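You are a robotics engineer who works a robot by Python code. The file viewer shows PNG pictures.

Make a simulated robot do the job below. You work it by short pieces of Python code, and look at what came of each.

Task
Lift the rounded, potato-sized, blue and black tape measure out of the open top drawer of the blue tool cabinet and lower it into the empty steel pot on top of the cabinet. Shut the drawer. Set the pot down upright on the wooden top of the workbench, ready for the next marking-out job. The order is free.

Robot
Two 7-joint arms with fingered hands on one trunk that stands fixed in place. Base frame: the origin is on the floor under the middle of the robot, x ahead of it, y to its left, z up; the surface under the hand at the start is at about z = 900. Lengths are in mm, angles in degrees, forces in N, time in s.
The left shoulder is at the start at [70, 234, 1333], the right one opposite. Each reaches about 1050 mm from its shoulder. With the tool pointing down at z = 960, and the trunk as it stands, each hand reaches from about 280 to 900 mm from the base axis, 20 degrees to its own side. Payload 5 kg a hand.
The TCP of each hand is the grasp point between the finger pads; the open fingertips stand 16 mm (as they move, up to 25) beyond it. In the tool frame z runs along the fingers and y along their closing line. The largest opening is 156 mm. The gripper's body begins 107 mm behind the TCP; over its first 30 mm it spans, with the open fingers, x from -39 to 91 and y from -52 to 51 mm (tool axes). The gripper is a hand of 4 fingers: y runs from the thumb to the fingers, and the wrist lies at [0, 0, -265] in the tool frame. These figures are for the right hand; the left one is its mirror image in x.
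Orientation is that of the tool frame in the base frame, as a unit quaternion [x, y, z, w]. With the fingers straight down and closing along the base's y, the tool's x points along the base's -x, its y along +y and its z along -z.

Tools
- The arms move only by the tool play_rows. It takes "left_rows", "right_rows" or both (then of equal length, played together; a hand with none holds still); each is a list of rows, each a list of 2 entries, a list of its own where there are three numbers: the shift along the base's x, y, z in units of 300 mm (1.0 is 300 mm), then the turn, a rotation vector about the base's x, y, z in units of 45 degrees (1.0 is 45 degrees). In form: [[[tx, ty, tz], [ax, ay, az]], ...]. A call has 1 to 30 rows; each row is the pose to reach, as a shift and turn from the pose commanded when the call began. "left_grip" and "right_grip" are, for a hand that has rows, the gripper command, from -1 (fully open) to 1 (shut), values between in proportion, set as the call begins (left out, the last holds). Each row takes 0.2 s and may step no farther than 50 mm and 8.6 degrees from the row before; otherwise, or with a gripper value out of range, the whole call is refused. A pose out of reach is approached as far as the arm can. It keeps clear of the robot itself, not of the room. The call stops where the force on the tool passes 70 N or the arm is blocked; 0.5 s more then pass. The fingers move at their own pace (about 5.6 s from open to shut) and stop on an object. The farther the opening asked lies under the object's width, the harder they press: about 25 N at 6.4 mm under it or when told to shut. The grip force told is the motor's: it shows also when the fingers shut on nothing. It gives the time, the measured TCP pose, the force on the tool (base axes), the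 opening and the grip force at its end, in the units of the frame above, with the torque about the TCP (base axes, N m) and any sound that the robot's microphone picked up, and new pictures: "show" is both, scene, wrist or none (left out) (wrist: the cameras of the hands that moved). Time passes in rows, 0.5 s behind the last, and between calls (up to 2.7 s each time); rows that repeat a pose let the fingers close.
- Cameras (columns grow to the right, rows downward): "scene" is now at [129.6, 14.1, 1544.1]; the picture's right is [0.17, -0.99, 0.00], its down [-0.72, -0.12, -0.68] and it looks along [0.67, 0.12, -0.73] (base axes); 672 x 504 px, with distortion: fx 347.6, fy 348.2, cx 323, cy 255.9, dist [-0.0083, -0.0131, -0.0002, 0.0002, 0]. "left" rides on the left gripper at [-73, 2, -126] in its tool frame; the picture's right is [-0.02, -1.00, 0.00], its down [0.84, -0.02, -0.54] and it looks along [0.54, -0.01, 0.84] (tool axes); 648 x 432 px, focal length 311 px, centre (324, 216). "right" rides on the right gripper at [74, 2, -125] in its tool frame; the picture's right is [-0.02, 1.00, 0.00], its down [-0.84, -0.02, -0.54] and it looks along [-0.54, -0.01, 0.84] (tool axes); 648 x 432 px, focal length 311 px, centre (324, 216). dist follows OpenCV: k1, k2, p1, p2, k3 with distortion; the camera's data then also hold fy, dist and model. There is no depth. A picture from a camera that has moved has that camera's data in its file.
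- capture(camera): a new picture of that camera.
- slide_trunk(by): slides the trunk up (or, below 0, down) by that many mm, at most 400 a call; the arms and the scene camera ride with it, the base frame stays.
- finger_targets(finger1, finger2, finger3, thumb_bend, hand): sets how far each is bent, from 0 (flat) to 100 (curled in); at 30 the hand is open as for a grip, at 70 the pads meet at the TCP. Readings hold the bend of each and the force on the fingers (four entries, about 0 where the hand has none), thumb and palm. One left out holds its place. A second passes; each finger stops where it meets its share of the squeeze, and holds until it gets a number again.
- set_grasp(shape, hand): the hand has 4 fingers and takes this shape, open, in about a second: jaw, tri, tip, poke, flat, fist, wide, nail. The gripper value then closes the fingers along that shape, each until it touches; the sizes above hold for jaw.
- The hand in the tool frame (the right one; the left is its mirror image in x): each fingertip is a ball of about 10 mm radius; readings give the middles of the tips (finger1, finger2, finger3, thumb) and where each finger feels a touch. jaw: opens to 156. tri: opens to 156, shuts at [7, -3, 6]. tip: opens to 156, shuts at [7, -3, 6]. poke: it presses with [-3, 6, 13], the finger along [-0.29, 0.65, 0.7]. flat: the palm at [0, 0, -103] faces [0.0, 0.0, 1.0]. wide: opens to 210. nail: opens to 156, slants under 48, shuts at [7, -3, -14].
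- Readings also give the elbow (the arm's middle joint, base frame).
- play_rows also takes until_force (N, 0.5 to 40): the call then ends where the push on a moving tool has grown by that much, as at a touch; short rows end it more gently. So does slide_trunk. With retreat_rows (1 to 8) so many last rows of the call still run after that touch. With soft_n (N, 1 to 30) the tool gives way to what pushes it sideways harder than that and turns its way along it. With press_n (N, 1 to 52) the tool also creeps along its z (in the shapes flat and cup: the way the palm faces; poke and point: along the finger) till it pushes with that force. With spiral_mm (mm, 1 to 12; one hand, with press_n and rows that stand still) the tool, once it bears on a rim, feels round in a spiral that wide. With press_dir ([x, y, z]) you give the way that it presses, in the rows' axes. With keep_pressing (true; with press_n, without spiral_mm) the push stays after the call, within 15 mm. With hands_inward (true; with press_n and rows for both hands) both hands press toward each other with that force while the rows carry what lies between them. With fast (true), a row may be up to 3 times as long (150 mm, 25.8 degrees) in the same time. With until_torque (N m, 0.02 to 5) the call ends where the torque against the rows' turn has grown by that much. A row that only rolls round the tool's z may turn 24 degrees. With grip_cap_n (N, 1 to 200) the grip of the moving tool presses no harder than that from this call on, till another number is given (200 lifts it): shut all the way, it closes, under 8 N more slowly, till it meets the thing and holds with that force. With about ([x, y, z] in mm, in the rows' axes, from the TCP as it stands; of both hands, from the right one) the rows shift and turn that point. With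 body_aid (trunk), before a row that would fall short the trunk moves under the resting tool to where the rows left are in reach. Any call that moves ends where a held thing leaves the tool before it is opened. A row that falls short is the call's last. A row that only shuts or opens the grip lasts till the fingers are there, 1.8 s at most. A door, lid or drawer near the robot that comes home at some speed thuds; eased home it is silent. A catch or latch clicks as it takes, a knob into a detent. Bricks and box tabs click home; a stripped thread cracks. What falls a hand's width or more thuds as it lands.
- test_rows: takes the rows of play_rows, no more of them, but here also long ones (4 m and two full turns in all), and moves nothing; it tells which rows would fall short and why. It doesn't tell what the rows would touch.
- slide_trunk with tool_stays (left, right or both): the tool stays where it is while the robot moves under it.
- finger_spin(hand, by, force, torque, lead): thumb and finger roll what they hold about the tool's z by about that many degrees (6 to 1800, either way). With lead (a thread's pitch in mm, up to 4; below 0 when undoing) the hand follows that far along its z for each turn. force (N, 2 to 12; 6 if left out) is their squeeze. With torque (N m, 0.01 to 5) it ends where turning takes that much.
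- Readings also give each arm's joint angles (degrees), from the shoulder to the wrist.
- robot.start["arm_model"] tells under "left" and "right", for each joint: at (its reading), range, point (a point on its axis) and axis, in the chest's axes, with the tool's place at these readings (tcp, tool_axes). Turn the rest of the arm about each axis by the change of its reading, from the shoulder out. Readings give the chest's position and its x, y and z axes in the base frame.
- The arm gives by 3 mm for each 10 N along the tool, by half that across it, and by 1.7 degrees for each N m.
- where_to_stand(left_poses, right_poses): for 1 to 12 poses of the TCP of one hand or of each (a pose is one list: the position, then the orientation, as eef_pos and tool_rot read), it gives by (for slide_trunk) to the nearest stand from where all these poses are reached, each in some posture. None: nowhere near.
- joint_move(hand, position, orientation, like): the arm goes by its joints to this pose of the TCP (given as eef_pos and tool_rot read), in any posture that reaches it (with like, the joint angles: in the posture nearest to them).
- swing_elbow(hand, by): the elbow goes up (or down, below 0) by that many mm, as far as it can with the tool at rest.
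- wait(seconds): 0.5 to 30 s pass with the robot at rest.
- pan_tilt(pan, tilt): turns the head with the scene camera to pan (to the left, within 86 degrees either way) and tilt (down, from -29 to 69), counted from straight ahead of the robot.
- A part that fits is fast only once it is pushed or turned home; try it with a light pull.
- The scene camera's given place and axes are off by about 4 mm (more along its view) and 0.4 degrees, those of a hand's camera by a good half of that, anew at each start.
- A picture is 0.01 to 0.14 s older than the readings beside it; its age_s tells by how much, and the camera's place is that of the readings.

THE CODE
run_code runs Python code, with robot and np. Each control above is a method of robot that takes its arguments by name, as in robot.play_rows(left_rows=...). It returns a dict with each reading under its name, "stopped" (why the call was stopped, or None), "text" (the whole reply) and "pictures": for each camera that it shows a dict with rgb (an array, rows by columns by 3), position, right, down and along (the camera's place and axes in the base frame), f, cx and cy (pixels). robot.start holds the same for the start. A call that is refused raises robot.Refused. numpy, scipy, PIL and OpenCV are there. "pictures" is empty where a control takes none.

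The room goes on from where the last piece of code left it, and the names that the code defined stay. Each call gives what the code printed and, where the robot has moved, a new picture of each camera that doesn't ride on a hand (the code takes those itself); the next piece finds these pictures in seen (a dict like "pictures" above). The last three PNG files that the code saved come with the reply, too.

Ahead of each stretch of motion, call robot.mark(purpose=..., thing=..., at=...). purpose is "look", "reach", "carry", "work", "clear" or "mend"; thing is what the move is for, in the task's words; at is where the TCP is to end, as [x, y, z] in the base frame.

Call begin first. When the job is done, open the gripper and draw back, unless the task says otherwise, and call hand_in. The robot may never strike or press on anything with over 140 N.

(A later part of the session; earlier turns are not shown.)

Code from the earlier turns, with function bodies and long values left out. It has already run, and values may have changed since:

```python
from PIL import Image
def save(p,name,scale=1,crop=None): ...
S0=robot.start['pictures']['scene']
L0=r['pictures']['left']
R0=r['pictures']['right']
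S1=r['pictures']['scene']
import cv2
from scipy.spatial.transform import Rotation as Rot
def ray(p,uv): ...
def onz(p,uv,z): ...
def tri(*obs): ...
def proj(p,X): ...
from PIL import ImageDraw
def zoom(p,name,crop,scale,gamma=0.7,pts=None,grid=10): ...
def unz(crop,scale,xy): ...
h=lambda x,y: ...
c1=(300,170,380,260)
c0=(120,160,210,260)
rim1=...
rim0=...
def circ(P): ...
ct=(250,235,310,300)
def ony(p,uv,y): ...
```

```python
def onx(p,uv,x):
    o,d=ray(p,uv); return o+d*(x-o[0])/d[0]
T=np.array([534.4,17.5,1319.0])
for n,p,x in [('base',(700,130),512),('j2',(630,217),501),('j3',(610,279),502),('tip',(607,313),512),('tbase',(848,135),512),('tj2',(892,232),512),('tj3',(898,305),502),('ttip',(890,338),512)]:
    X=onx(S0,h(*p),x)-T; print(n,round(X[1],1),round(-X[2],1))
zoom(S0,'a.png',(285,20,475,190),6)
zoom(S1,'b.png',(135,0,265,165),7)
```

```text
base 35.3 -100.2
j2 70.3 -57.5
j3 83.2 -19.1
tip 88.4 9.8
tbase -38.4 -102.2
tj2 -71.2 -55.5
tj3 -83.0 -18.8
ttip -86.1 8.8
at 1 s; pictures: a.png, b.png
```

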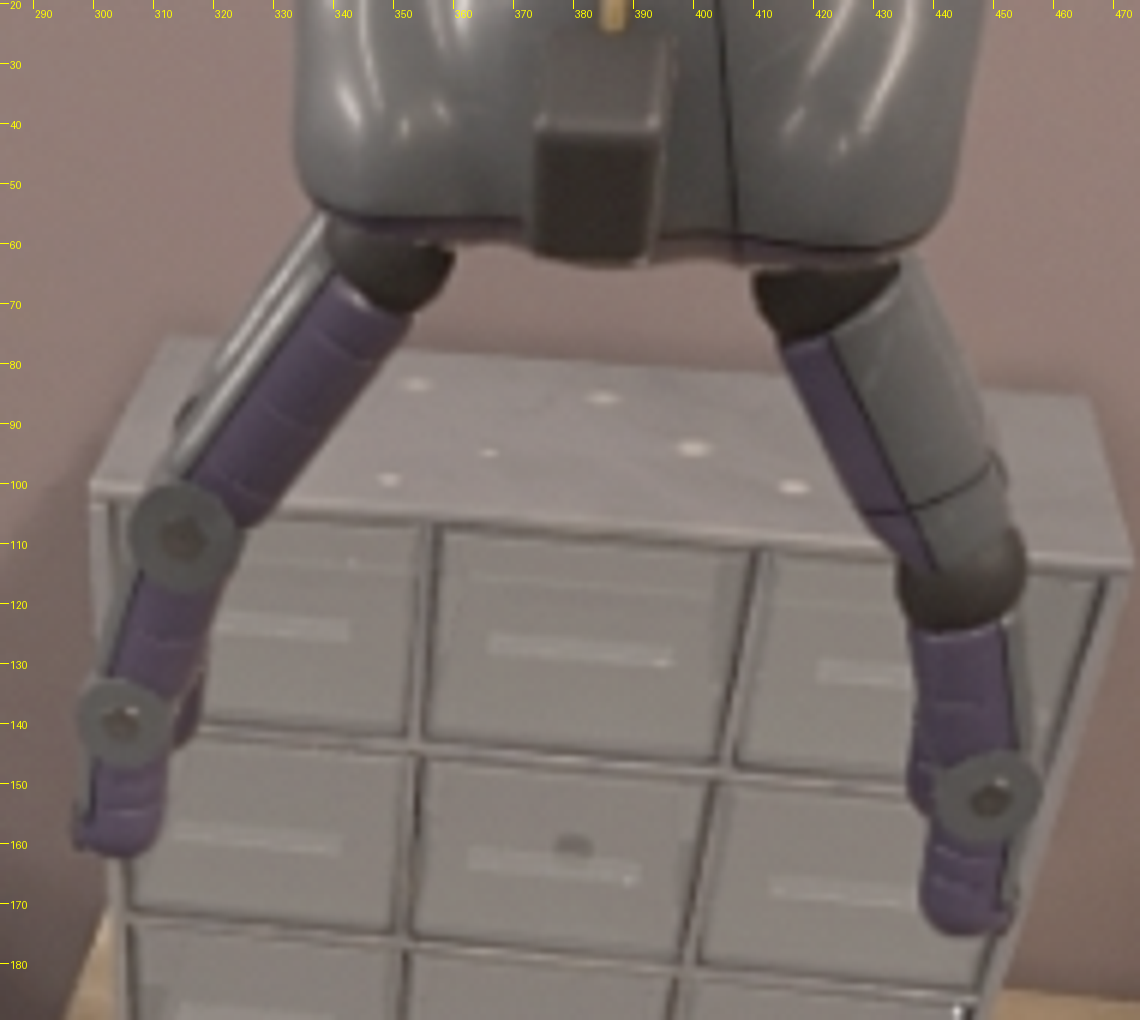

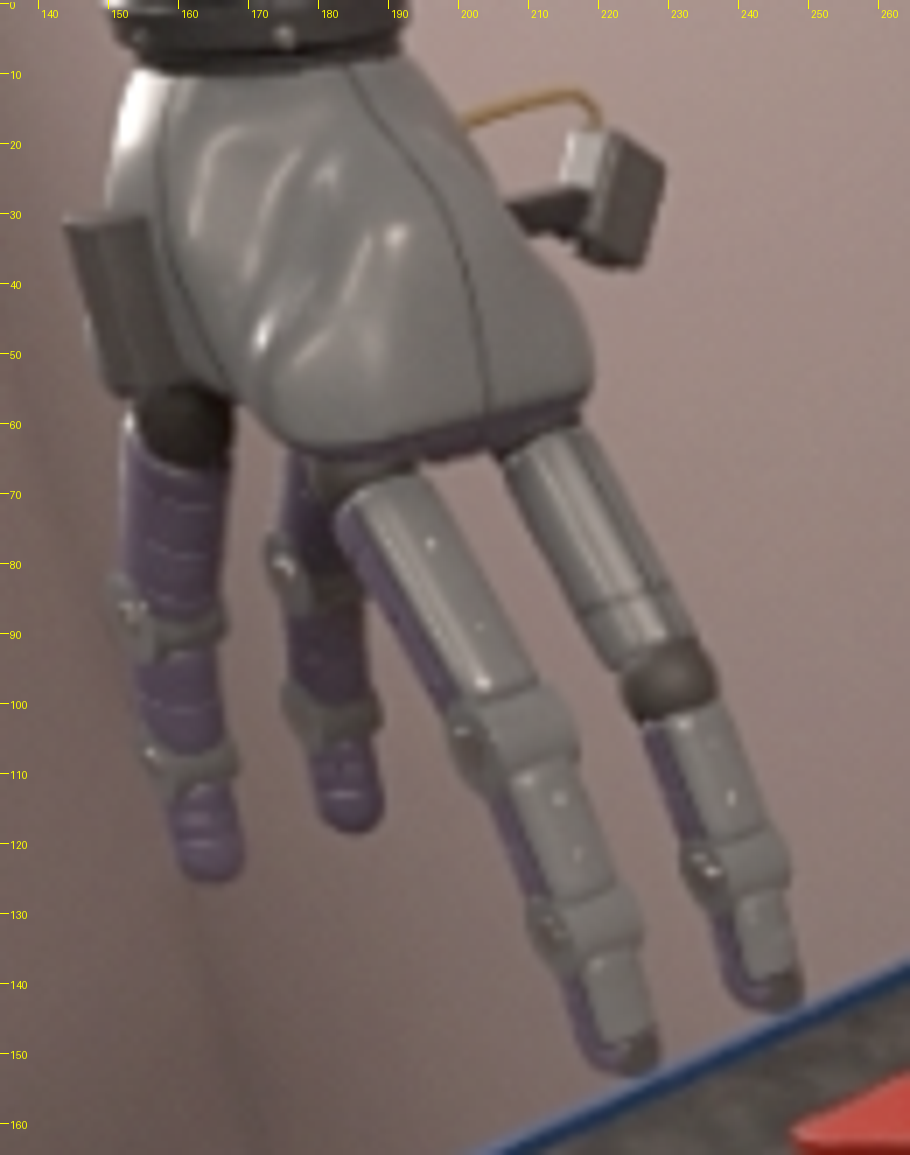

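```python
last=robot.start
def brief(r,hand='left'):
    print('t',r.get('time_s'),'stopped',r.get('stopped'))
    for k in ('eef_pos','tool_rot','force','torque','grip_width','finger_force','bend','finger forces','fingertips','joint angles','elbow'):
        print(' ',k,r.get(hand+'_'+k))
    for l in r['text'].split('\n'):
        if not l.startswith(('left_','right_','chest axes','head','time_s','trunk')) or 'touch' in l or 'mean' in l: print(' ',l)
def ease(n):
    t=np.arange(1,n+1)/n; return (1-np.cos(np.pi*t))/2
def line_rows(d,n,rv=(0,0,0),e=True):
    s=ease(n) if e else np.arange(1,n+1)/n
    return [[list(map(float,np.array(d)*k/300)),list(map(float,np.array(rv)*k/45))] for k in s]
def gv(w): return float(1-2*w/156)
P=np.array([443.5,613.6,1299.9]); G=np.array([527,573,985.])
rows=line_rows(G-P,14)
print(robot.test_rows(left_rows=rows)['text'])
q=[0,1,0,0]
print(robot.where_to_stand(left_poses=[[527,573,900]+q,[686,492,1170]+q,[686,492,1080]+q,[708,492,1040]+q,[690,90,975]+q,[330,600,915]+q,[585,600,915]+q])['text'])
print(robot.test_rows(left_rows=[[list((np.array(g)-P)/300),[0,0,0]] for g in [[527,573,900],[527,573,1100],[686,492,1170],[686,492,1080],[708,492,1040],[708,492,1100],[690,90,1080],[690,90,975]]])['text'])
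```

```text
every row is in reach
left fingertips at the last pose, as now bent (base frame): [[549.0, 661.0, 979.0], [505.0, 661.0, 979.0], [505.0, 485.0, 979.0], [549.0, 485.0, 979.0]]
by: 0.0
every row is in reach
left fingertips at the last pose, as now bent (base frame): [[712.0, 178.0, 969.0], [668.0, 178.0, 969.0], [668.0, 2.0, 969.0], [712.0, 2.0, 969.0]]
at 1 s; pictures: scene
```

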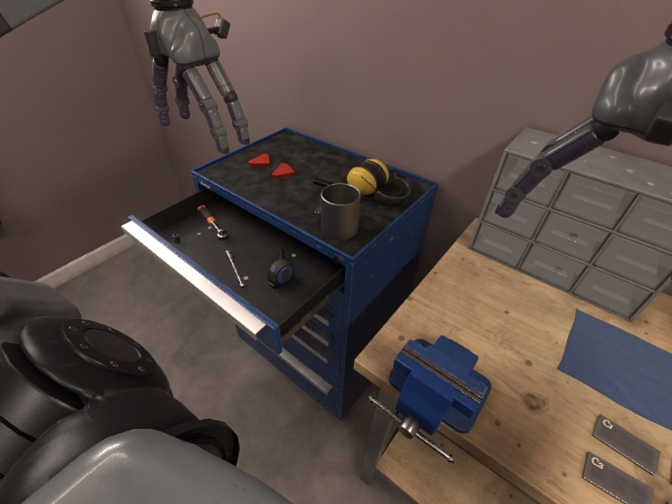

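```python
robot.mark(purpose="reach", thing="blue and black tape measure", at=[527,573,903])
r=robot.play_rows(left_rows=rows,left_grip=gv(84),show='both'); brief(r); last=r
P=G.copy()
L1=r['pictures']['left']; S2=r['pictures']['scene']
zoom(L1,'a.png',(0,0,648,432),2,grid=50)
zoom(S2,'b.png',(200,120,380,320),6)
```

```text
t 4.6 stopped None
  eef_pos [528.8, 573.7, 986.2]
  tool_rot [0.001, 1.0, 0.0, -0.001]
  force [0.0, 0.3, -0.1]
  torque [0.04, -0.01, -0.01]
  grip_width 83.1
  finger_force 0.1
  bend [49.0, 49.0, 49.0, 49.0]
  finger forces [0.0, 0.0, 0.0, 0.0, 0.0, 0.1]
  fingertips [[-21.9, 51.4, 5.7], [21.8, 50.6, 5.6], [22.6, -50.6, 6.6], [-21.2, -52.0, 6.8]]
  joint angles [18.4, 87.1, -26.2, 85.4, -92.1, 82.1, -93.3]
  elbow [109.5, 583.3, 1311.1]
  left joints allow a turn about the tool's z of: [70.0, -260.0]
  chest position: [0.7, 0.5, 1332.8]
at 5 s; pictures: scene, a.png, b.png
```

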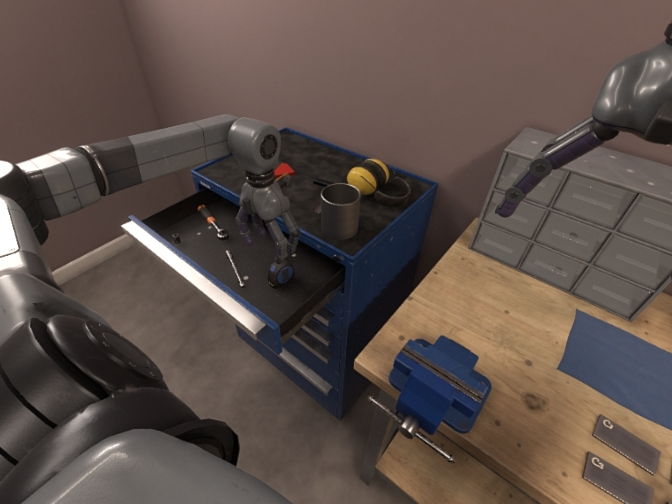

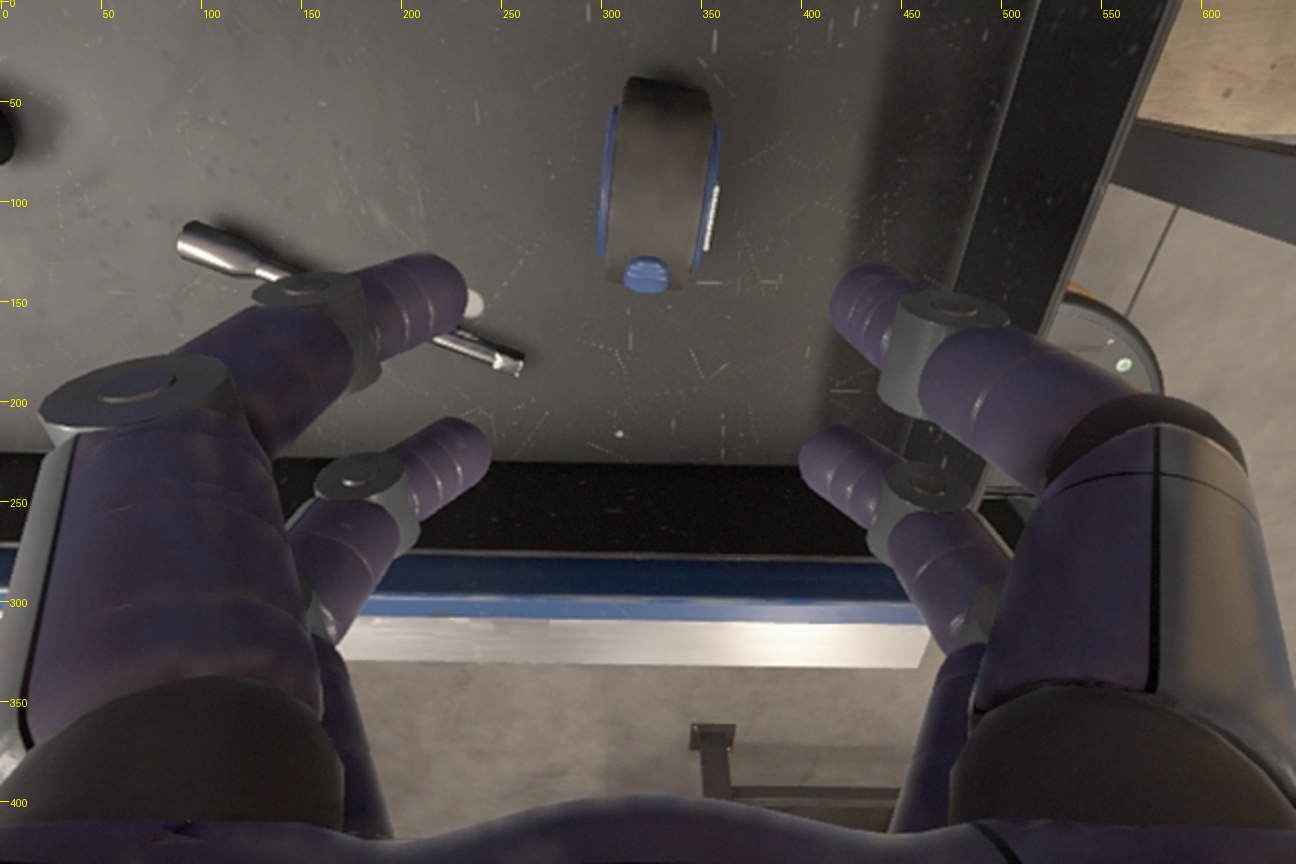

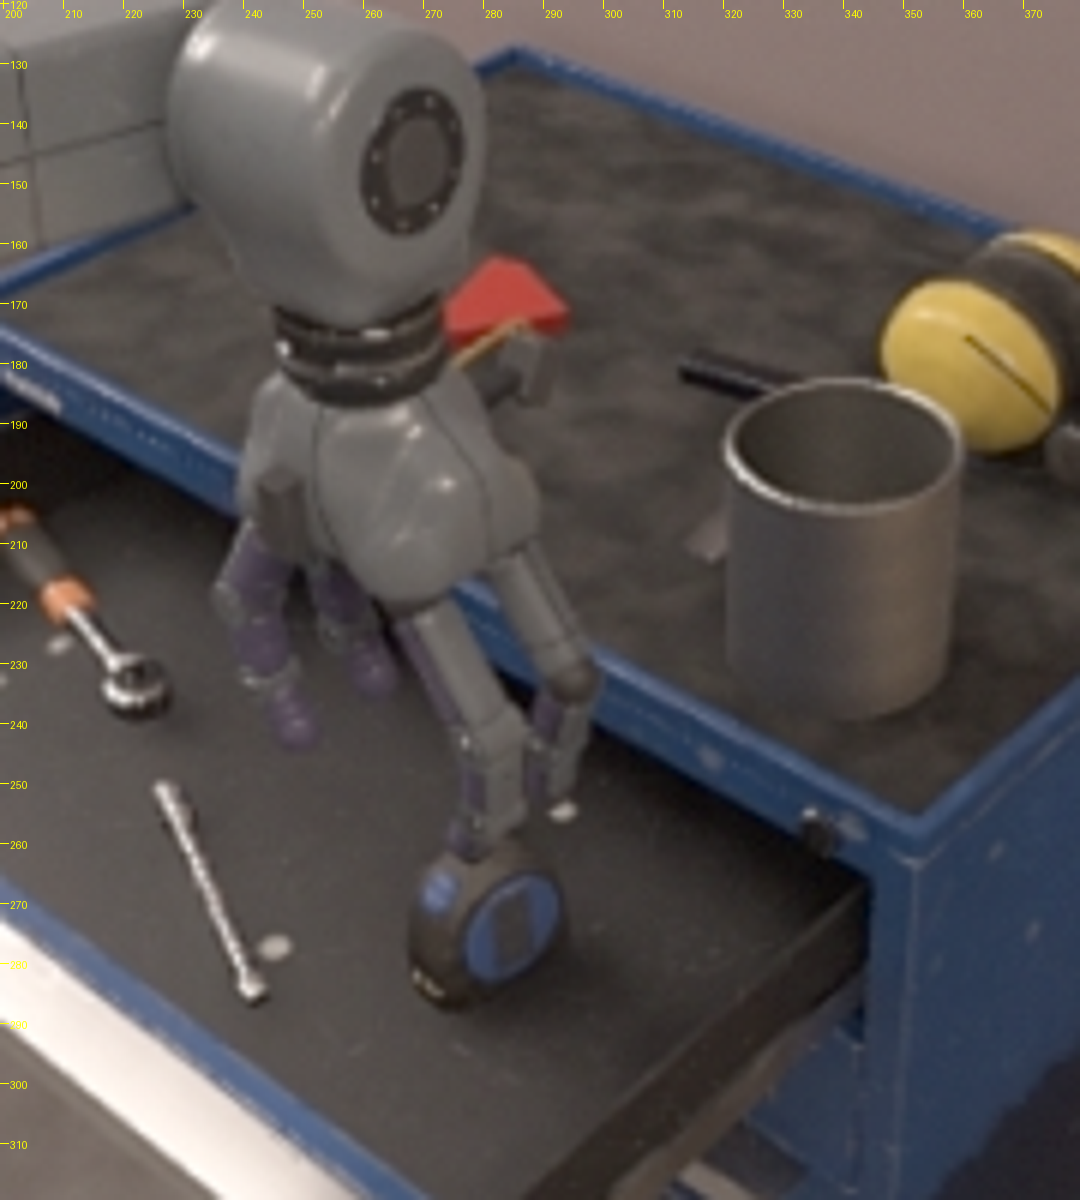

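```python
T=np.array(last['left_eef_pos']); T0=np.array([443.5,613.6,1299.9])
for n,p,x in [('j2',(135,384),36),('j3',(307,286),34),('tip',(428,293),22),('tj3',(953,306),34),('ttip',(870,303),22),('f2 j3',(357,472),-10),('f3 j3',(926,482),-10),('f2tip',(456,451),-22),('f3tip',(833,459),-22)]:
    X=onx(L1,h(*p),T[0]+x)-T; print(n,round(X[1],1),round(-X[2],1))
for n,p,x in [('j2',(110,390),36),('j3',(190,291),34),('tip',(265,291),22),('tj3',(1103,309),34),('ttip',(1026,308),22)]:
    X=onx(L0,h(*p),T0[0]+x)-T0; print('open',n,round(X[1],1),round(-X[2],1))
print('button',tri((L1,h(647,272)),(L0,(353,6)),(S1,(272.5,268)),(S0,(116,292))))
print('dot',tri((L1,h(619,434)),(L0,(339,80.3))), 'ext',tri((L1,h(513,365)),(L0,h(617,103)),(S1,h(484,569))))
for p,z in [((628,78),845),((708,90),845),((614,108),873),((599,250),873),((719,125),873),((700,262),873),((718,186),885),((708,250),885),((617,140),905),((610,220),905),((711,150),905),((702,228),905)]:
    print(p,onz(L1,h(*p),z).round(1))
zoom(L1,'a.png',(270,20,390,160),8,gamma=0.55)
```

```text
j2 60.6 -62.9
j3 58.8 -24.3
tip 49.0 5.3
tj3 -51.4 -26.6
ttip -49.4 5.4
f2 j3 62.8 -18.6
f3 j3 -61.8 -18.1
f2tip 49.8 7.2
f3tip -49.7 7.0
open j2 65.1 -61.6
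open j3 79.6 -23.9
open tip 87.1 8.3
open tj3 -79.2 -22.1
open ttip -85.7 8.9
button (array([528.7, 574.4, 898.2]), [0.5, 1.7, 1.2, 1.8])
dot (array([419.4, 587. , 836. ]), [0.2, 0.2]) ext (array([464.7, 639. , 845.4]), [2.0, 2.3, 0.8])
(628, 78) [585.2 582.6 845. ]
(708, 90) [582.  552.3 845. ]
(614, 108) [577.8 586.5 873. ]
(599, 250) [528.7 592.7 873. ]
(719, 125) [573.4 550.  873. ]
(700, 262) [524.9 553.3 873. ]
(718, 186) [555.6 549.9 885. ]
(708, 250) [533.3 551.7 885. ]
(617, 140) [572.2 584.1 905. ]
(610, 220) [548.3 586.5 905. ]
(711, 150) [570.1 555.2 905. ]
(702, 228) [546.4 556.3 905. ]
at 5 s; pictures: a.png
```

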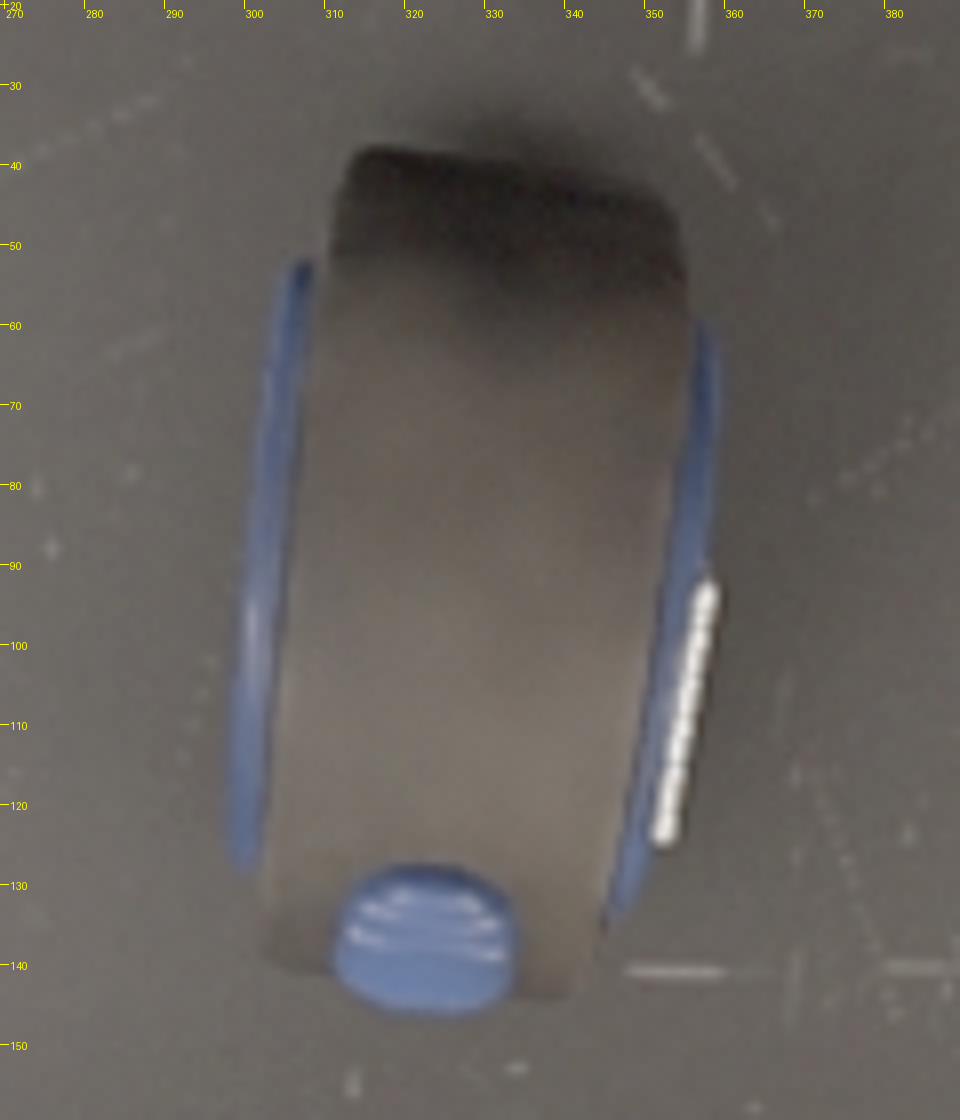

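```python
print(tri((L1,(357.7,93)),(S1,(285.3,267.3))), tri((L1,(352,124)),(S1,(281.3,270.2))))
# overlay a model
def tape_pts(c,zc,R,hw,yaw):
    a=np.linspace(0,2*np.pi,40); Rz=Rot.from_euler('z',yaw,degrees=True)
    return np.vstack([Rz.apply(np.c_[R*np.cos(a),np.full_like(a,s*hw),R*np.sin(a)])+[c[0],c[1],zc] for s in (-1,1)])
pts=np.vstack([tape_pts((551,571),872,34,14.5,-5.7),tape_pts((551,571),872,26,19,-5.7)])
zoom(L1,'a.png',(270,20,390,160),6,gamma=0.55,pts=pts)
zoom(S1,'b.png',(250,235,310,300),14,gamma=0.5,pts=pts)
```

```text
(array([556.2, 552.7, 895.3]), [1.6, 1.6]) (array([538.2, 553.3, 897.9]), [1.1, 1.1])
at 5 s; pictures: a.png, b.png
```

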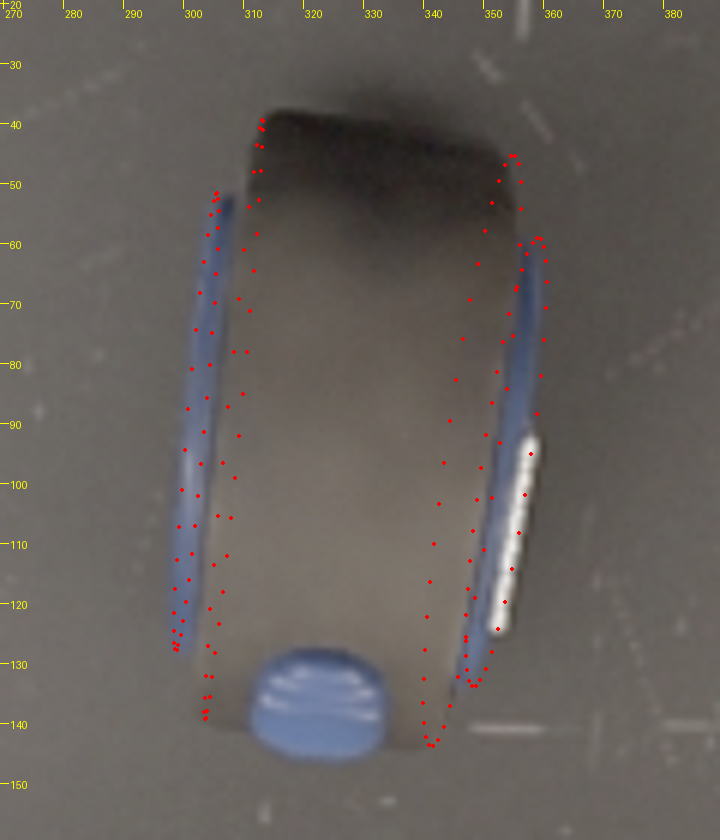

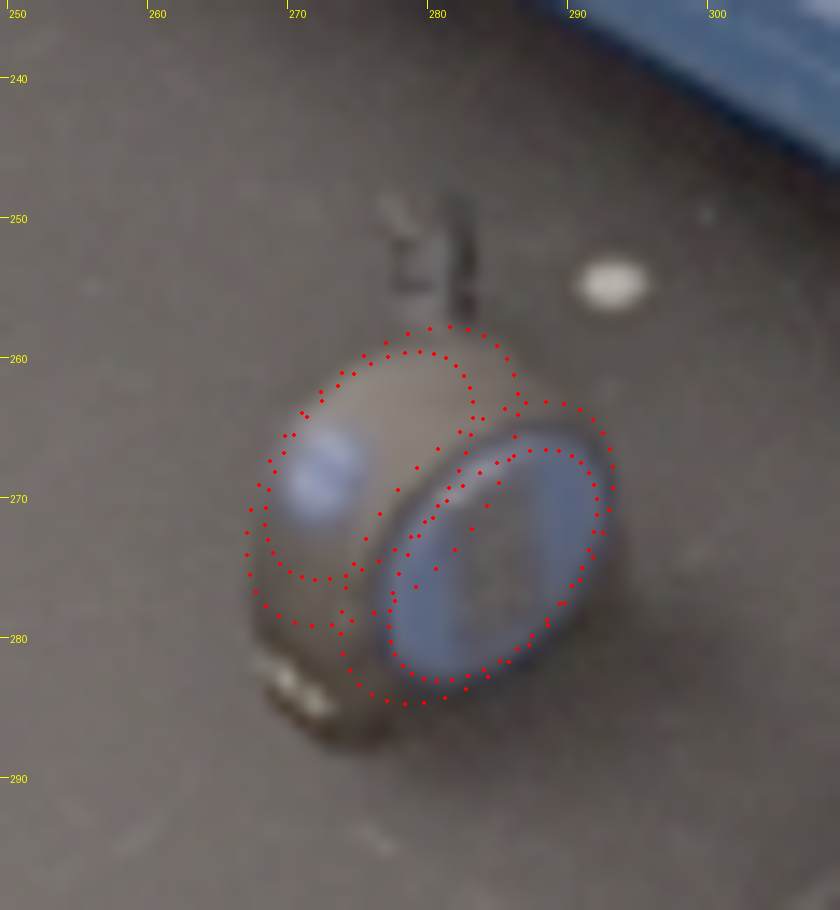

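```python
robot.mark(purpose="reach", thing="blue and black tape measure", at=[527,573,898])
r=robot.play_rows(left_rows=line_rows([-1,-0.2,-88.3],7,rv=[0,0,-5.7]),show='both'); brief(r); last=r
L2=r['pictures']['left']; S3=r['pictures']['scene']
zoom(L2,'a.png',(0,0,648,432),2,grid=50,pts=pts)
zoom(S3,'b.png',(220,180,360,320),7)
```

```text
t 6.3 stopped None
  eef_pos [526.1, 572.7, 896.1]
  tool_rot [0.05, 0.999, 0.0, -0.002]
  force [0.3, 0.3, 0.0]
  torque [-0.01, -0.02, 0.03]
  grip_width 83.1
  finger_force 0.0
  bend [49.0, 49.0, 49.0, 49.0]
  finger forces [0.0, 0.0, 0.0, 0.1, 0.0, 0.0]
  fingertips [[-21.9, 51.4, 5.7], [21.8, 50.6, 5.6], [22.6, -50.6, 6.6], [-21.2, -52.0, 6.8]]
  joint angles [16.0, 80.7, -29.6, 81.2, -97.0, 75.8, -100.1]
  elbow [114.8, 579.2, 1271.0]
  left joints allow a turn about the tool's z of: [70.0, -270.0]
  chest position: [0.6, 0.4, 1332.8]
at 6 s; pictures: scene, a.png, b.png
```

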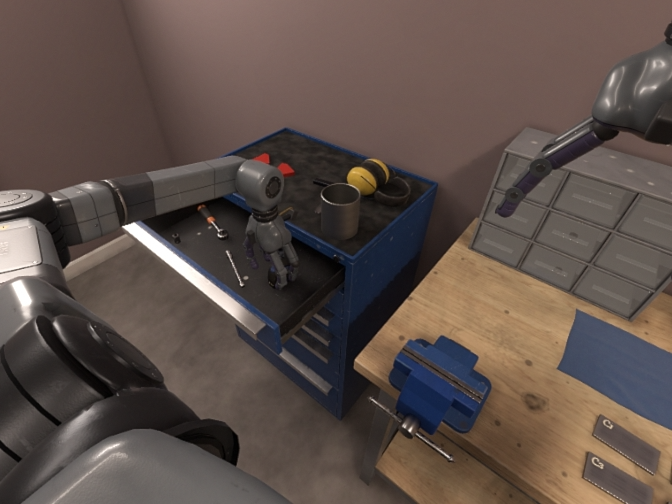

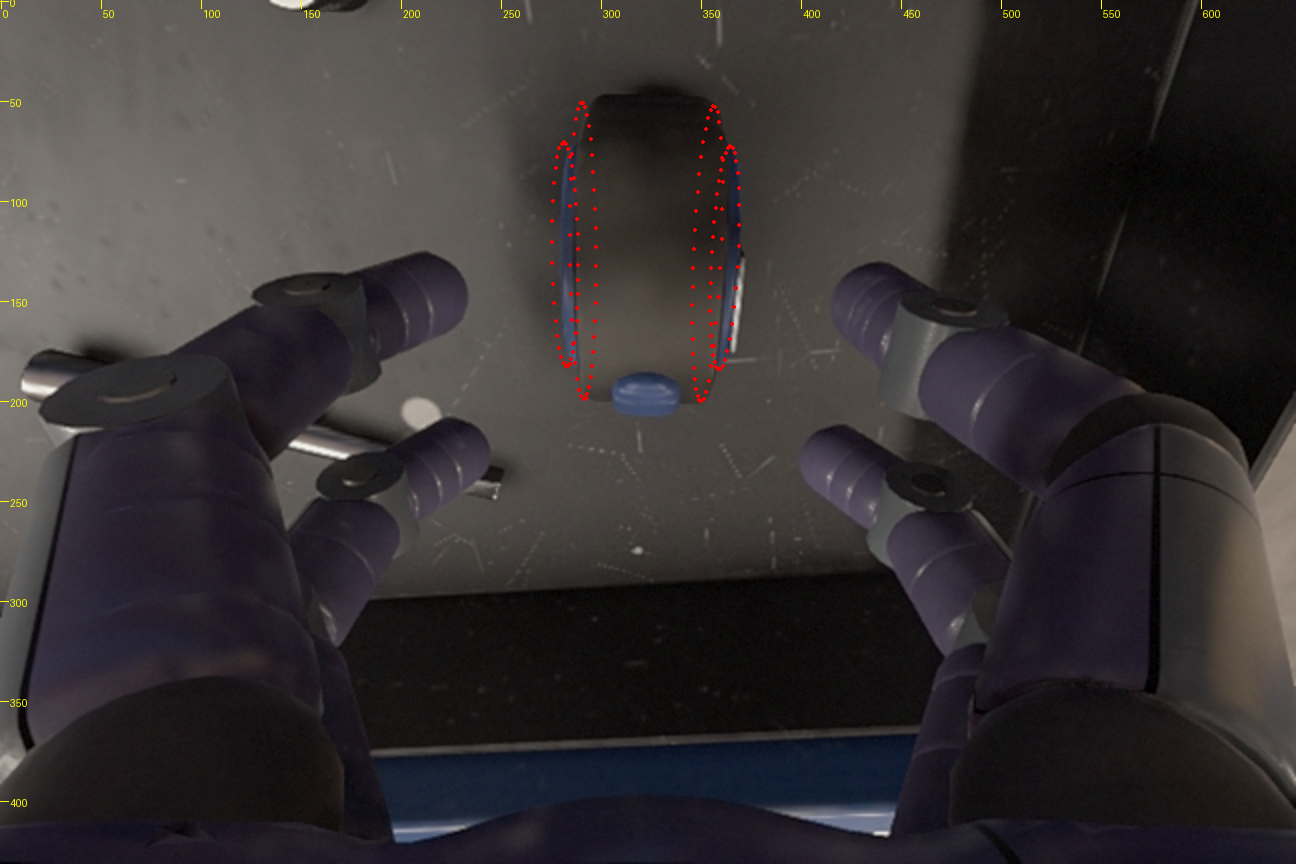

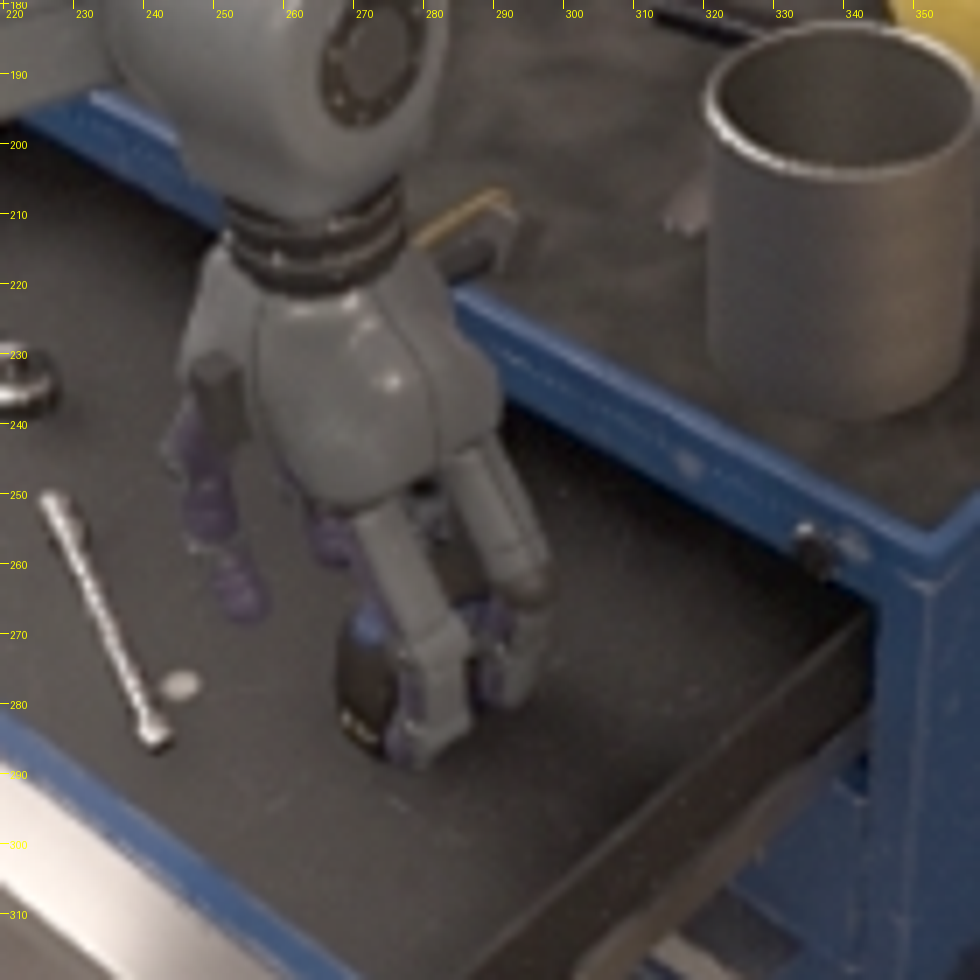

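```python
r=robot.finger_targets(finger1=70,thumb_bend=70,hand='left'); brief(r); last=r
L3=robot.capture(camera='left')['pictures']['left']
zoom(L3,'a.png',(0,0,648,432),2,grid=50)
```

```text
t 7.6 stopped None
  eef_pos [527.1, 571.6, 897.4]
  tool_rot [0.05, 0.999, 0.0, -0.001]
  force [-0.9, 0.2, 2.5]
  torque [0.08, -0.03, 0.0]
  grip_width 30.8
  finger_force 10.5
  bend [55.0, 49.0, 49.0, 70.0]
  finger forces [10.0, 0.0, 0.0, 0.0, 10.8, 0.0]
  fingertips [[-21.5, 38.5, 10.4], [21.8, 50.6, 5.6], [22.6, -50.6, 6.6], [-21.8, -7.5, 7.5]]
  joint angles [16.0, 80.9, -29.5, 81.3, -96.9, 75.7, -100.0]
  elbow [118.5, 580.2, 1269.4]
  left_mean force: [-0.1, -0.4, 0.48]
  left_touch: [[-21.9, 30.9, 10.1], -, -, [-22.1, -0.5, 7.5]]
  right_mean force: [0.07, -0.23, 0.19]
  chest position: [0.3, -0.0, 1332.9]
at 8 s; pictures: scene, a.png
```

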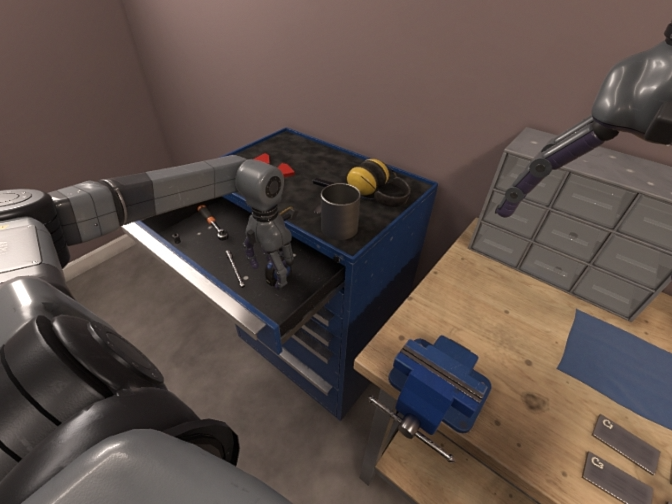

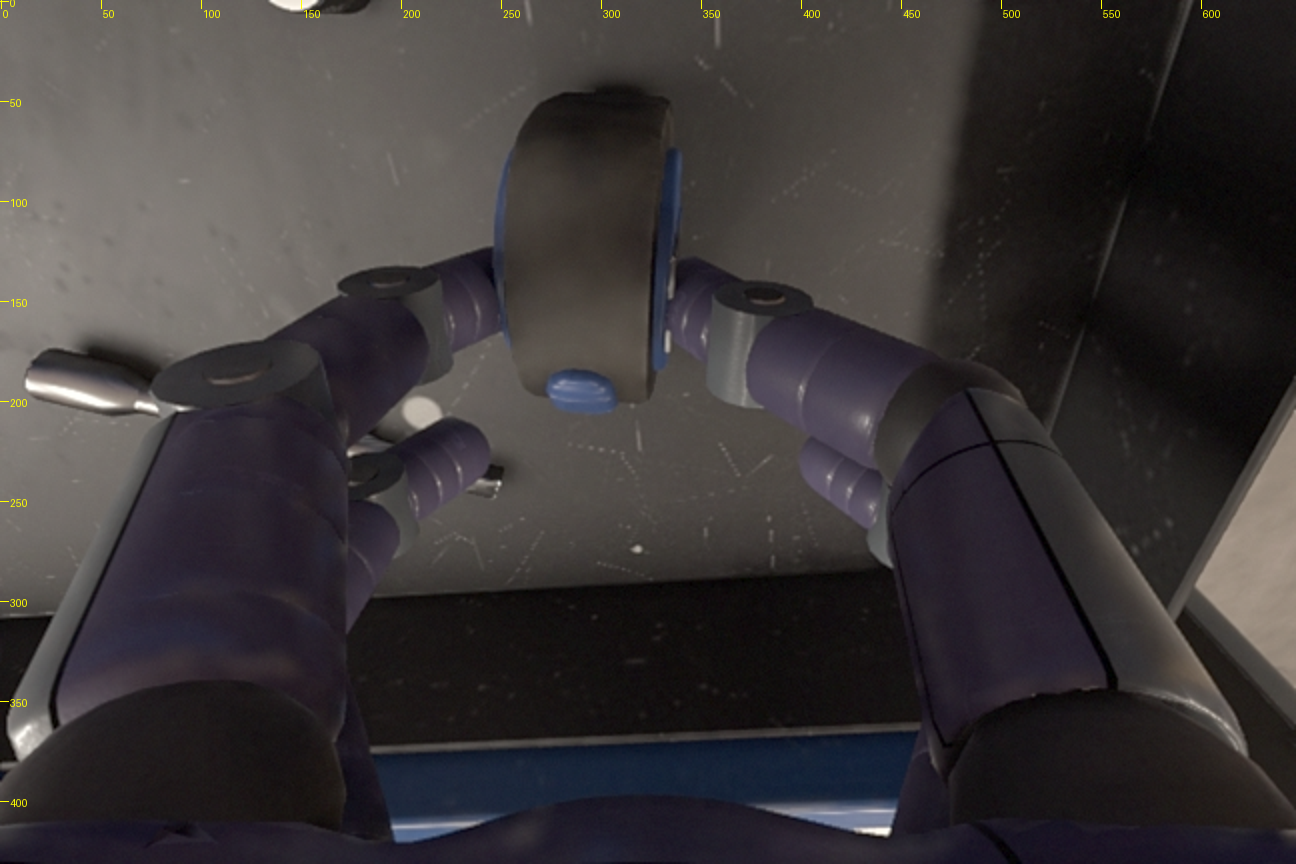

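```python
robot.mark(purpose="carry", thing="blue and black tape measure", at=[685,480,1080])
r=robot.play_rows(left_rows=line_rows([0,0,40],5),show='both'); brief(r); last=r
L4=r['pictures']['left']; S4=r['pictures']['scene']
zoom(L4,'a.png',(0,0,648,432),2,grid=50)
zoom(S4,'b.png',(220,180,360,320),7)
```

```text
t 9.0 stopped None
  eef_pos [525.2, 573.8, 937.3]
  tool_rot [0.05, 0.999, 0.0, -0.003]
  force [-0.5, 0.2, -2.5]
  torque [-0.02, 0.1, -0.02]
  grip_width 31.7
  finger_force 7.1
  bend [55.0, 49.0, 49.0, 69.0]
  finger forces [7.4, 0.0, 0.1, 0.0, 6.8, 0.0]
  fingertips [[-21.8, 37.0, 11.9], [21.8, 50.6, 5.6], [22.6, -50.6, 6.6], [-22.5, -8.1, 4.0]]
  joint angles [16.6, 84.4, -28.3, 83.7, -94.1, 78.2, -99.5]
  elbow [112.1, 584.1, 1291.8]
  left_touch: [[-22.1, 30.1, 10.8], -, -, [-22.9, -1.6, 5.7]]
  left joints allow a turn about the tool's z of: [70.0, -270.0]
  chest position: [0.8, 0.6, 1332.8]
at 9 s; pictures: scene, a.png, b.png
```

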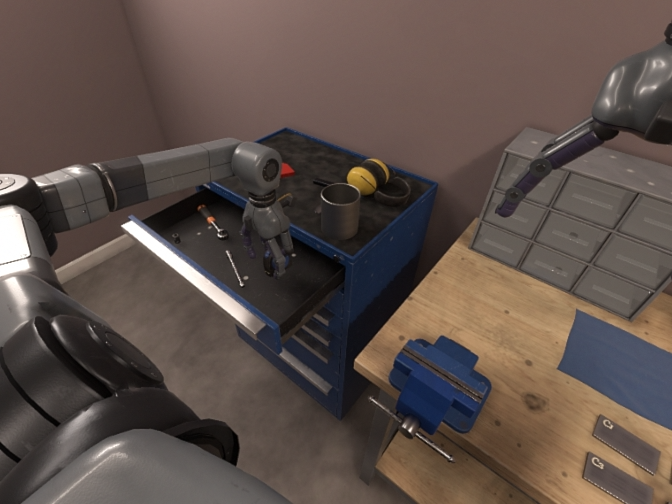

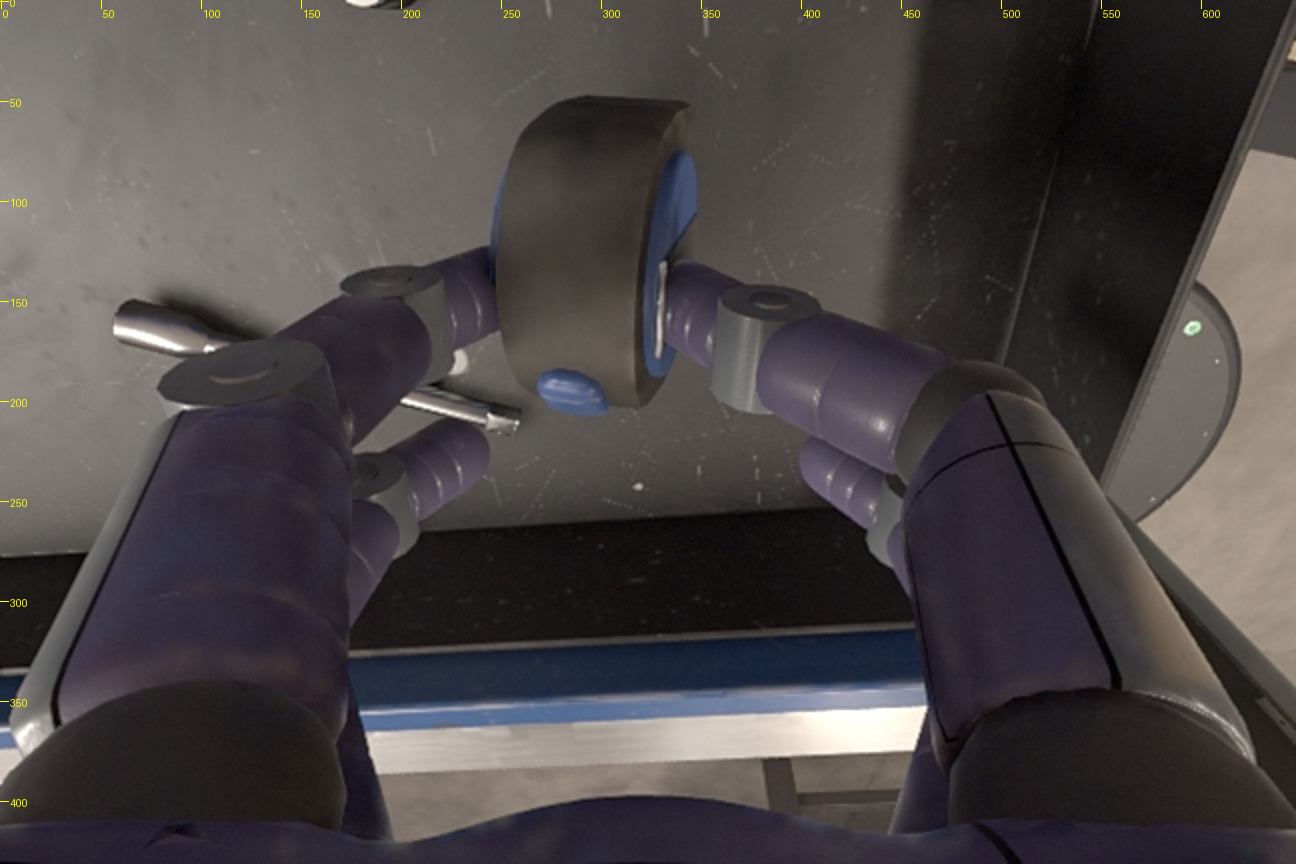

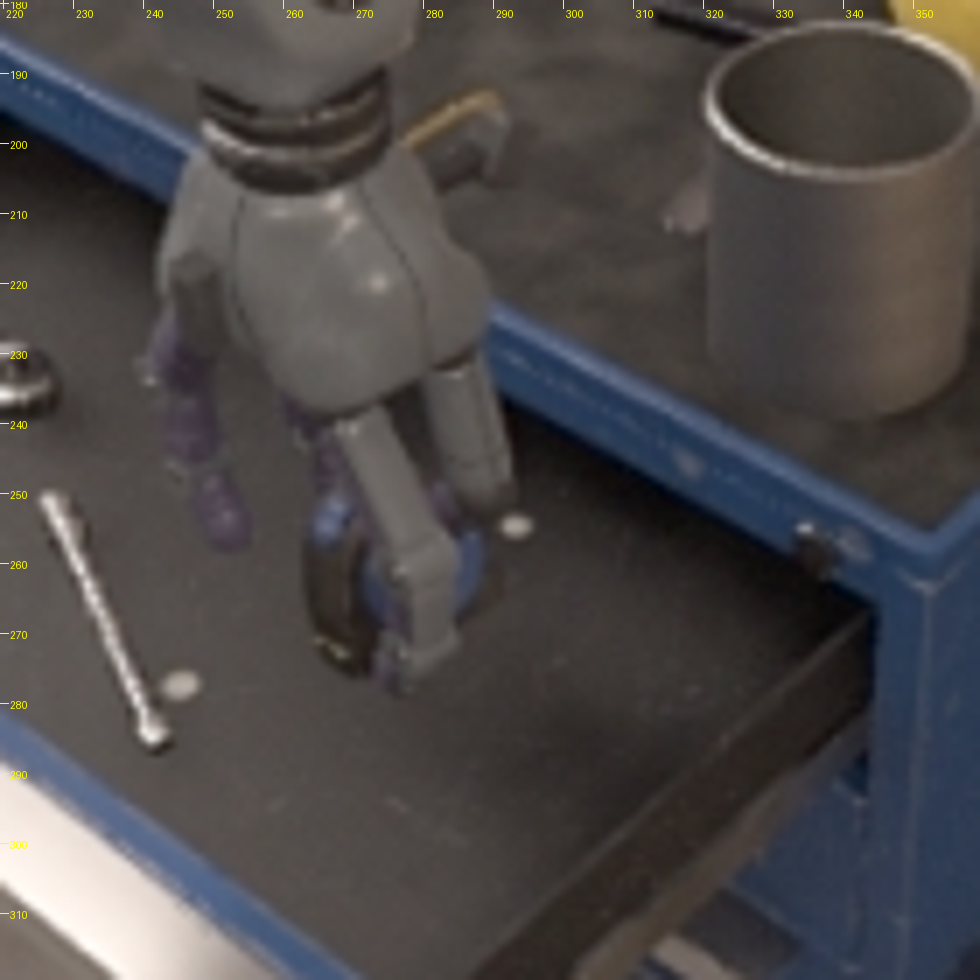

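```python
r=robot.capture(camera='left'); L5=r['pictures']['left']; print(r['text'])
d=np.abs(L5['rgb'].astype(int)-L4['rgb'].astype(int)).sum(2); print(d[30:220,230:370].mean())
def toolR(r): return Rot.from_quat(r['left_tool_rot'])
def tape_local():
    a=np.linspace(0,2*np.pi,40)
    L=[np.c_[R*np.cos(a),np.full_like(a,s*hw),R*np.sin(a)] for s in (-1,1) for R,hw in ((34,14),(26,18))]
    L.append(np.array([[sx,sy,-35] for sx in (-35,30) for sy in (-13,13)]))
    return np.vstack(L)
def held(r,c_tool,tilt,yaw=0):
    F=Rot.from_quat([0,1,0,0])
    return toolR(r).apply(F.apply(Rot.from_euler('xz',[tilt,yaw],degrees=True).apply(tape_local()))+c_tool)+r['left_eef_pos']
hp=held(last,[-24,9,27],-17)
zoom(L5,'a.png',(220,30,390,230),5,pts=hp,gamma=0.6)
zoom(S4,'b.png',(245,225,305,290),14,pts=hp,gamma=0.5)
```

```text
taken
13.68936090225564
at 9 s; pictures: a.png, b.png
```

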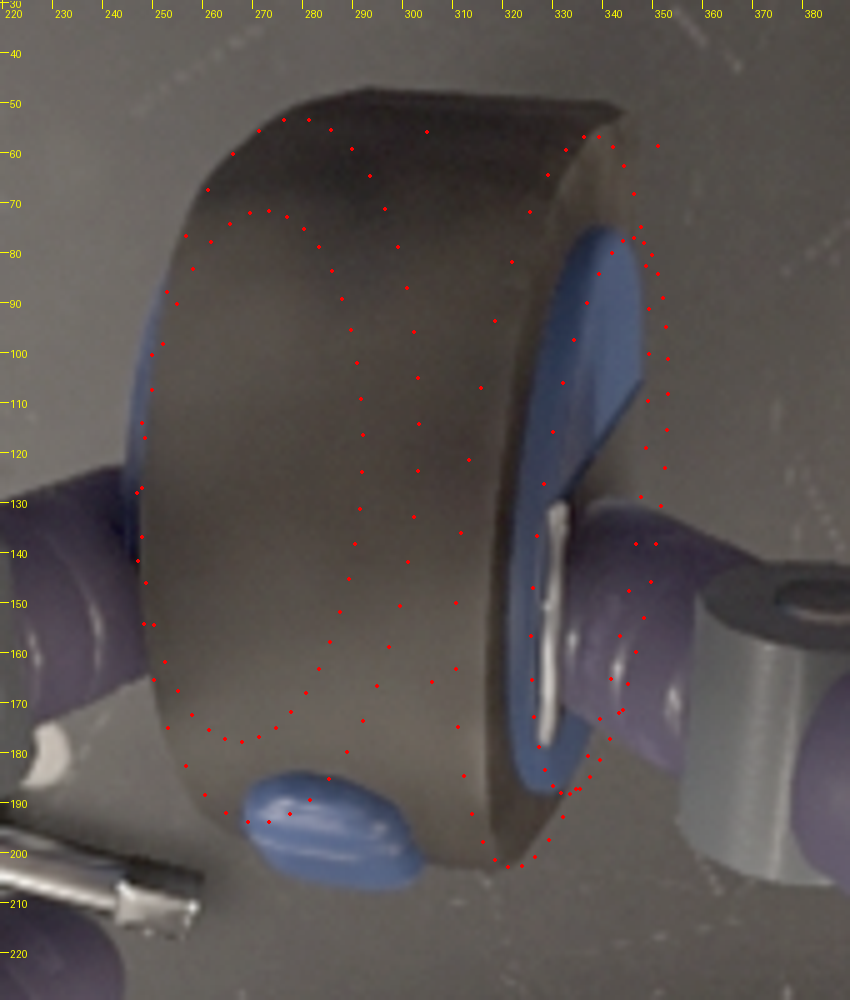

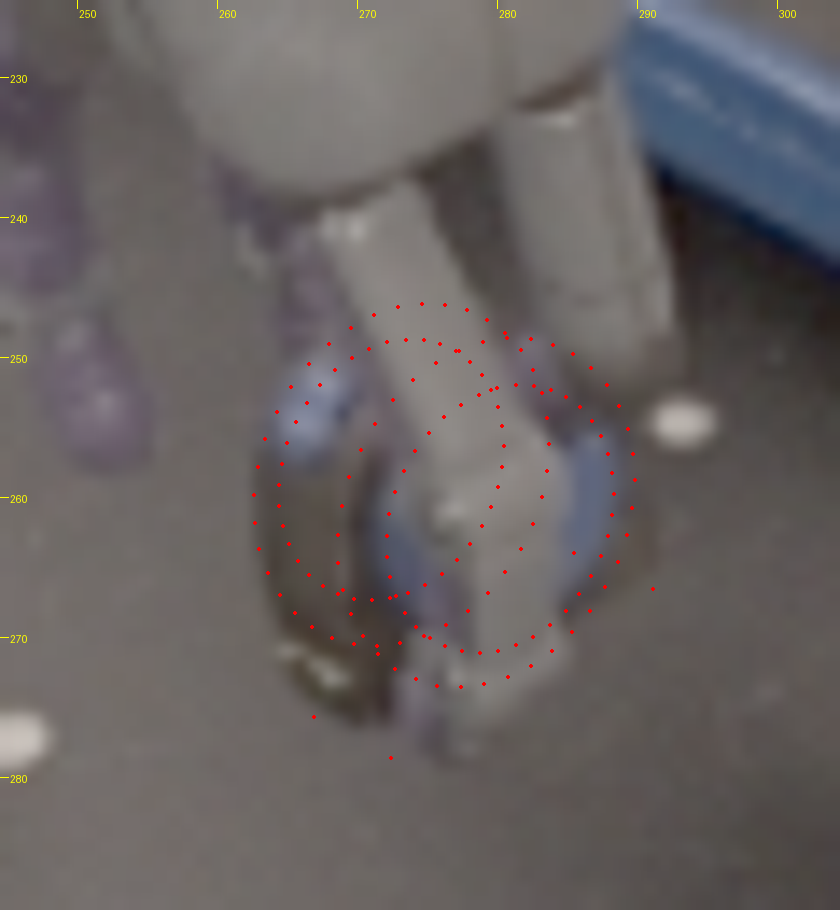

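```python
from math import comb
def bez(ctrl,n):
    ctrl=np.array(ctrl,float); m=len(ctrl)-1
    t=np.linspace(0,1,400); C=sum(comb(m,i)*((1-t)**(m-i)*t**i)[:,None]*ctrl[i] for i in range(m+1))
    s=np.r_[0,np.cumsum(np.linalg.norm(np.diff(C,axis=0),axis=1))]; s/=s[-1]
    return np.stack([np.interp(ease(n),s,C[:,k]) for k in range(3)],1)
def rows_of(path,P0,rv=(0,0,0),w=None):
    n=len(path); w=ease(n) if w is None else w
    return [[list(map(float,(p-P0)/300)),list(map(float,np.array(rv)*k/45))] for p,k in zip(path,w)]
P=np.array([526,572.8,936.7])
path=bez([P,(526,573,1130),(555,560,1195),(684,482,1160)],17)
print(path.round())
rows=rows_of(path,P)
t=robot.test_rows(left_rows=rows)['text']; print(t)
if t.startswith('every row'):
    r=robot.play_rows(left_rows=rows,show='both'); brief(r); last=r; P=path[-1]
    L6=r['pictures']['left']; S6=r['pictures']['scene']
    zoom(L6,'a.png',(0,0,648,432),2,grid=50)
    zoom(S6,'b.png',(270,90,410,250),7)
```

```text
[[ 526.  573.  940.]
 [ 526.  573.  949.]
 [ 526.  573.  964.]
 [ 527.  573.  984.]
 [ 528.  572. 1009.]
 [ 530.  571. 1037.]
 [ 534.  569. 1068.]
 [ 541.  565. 1100.]
 [ 554.  558. 1130.]
 [ 574.  547. 1153.]
 [ 599.  533. 1166.]
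 [ 623.  519. 1169.]
 [ 644.  506. 1168.]
 [ 661.  496. 1165.]
 [ 674.  488. 1163.]
 [ 681.  484. 1161.]
 [ 684.  482. 1160.]]
every row is in reach
left fingertips at the last pose, as now bent (base frame): [[709.0, 517.0, 1148.0], [667.0, 535.0, 1154.0], [657.0, 434.0, 1154.0], [705.0, 472.0, 1156.0]]
t 13.3 stopped None
  eef_pos [683.3, 482.7, 1160.2]
  tool_rot [0.049, 0.999, -0.002, 0.001]
  force [0.9, -1.5, -1.1]
  torque [0.0, 0.04, -0.01]
  grip_width 31.1
  finger_force 8.6
  bend [55.0, 49.0, 49.0, 70.0]
  finger forces [8.6, 0.1, 0.0, 0.0, 8.3, 0.0]
  fingertips [[-22.2, 35.7, 11.1], [21.8, 50.6, 5.6], [22.6, -50.6, 6.6], [-22.7, -8.6, 6.4]]
  joint angles [71.4, 55.8, -44.5, 63.3, -113.9, 111.0, -96.8]
  elbow [282.1, 511.8, 1285.2]
  left_touch: [[-21.5, 29.8, 11.5], -, -, [-22.1, -1.7, 7.0]]
  left joints allow a turn about the tool's z of: [70.0, -270.0]
  chest position: [1.0, 0.6, 1333.7]
at 13 s; pictures: scene, a.png, b.png
```

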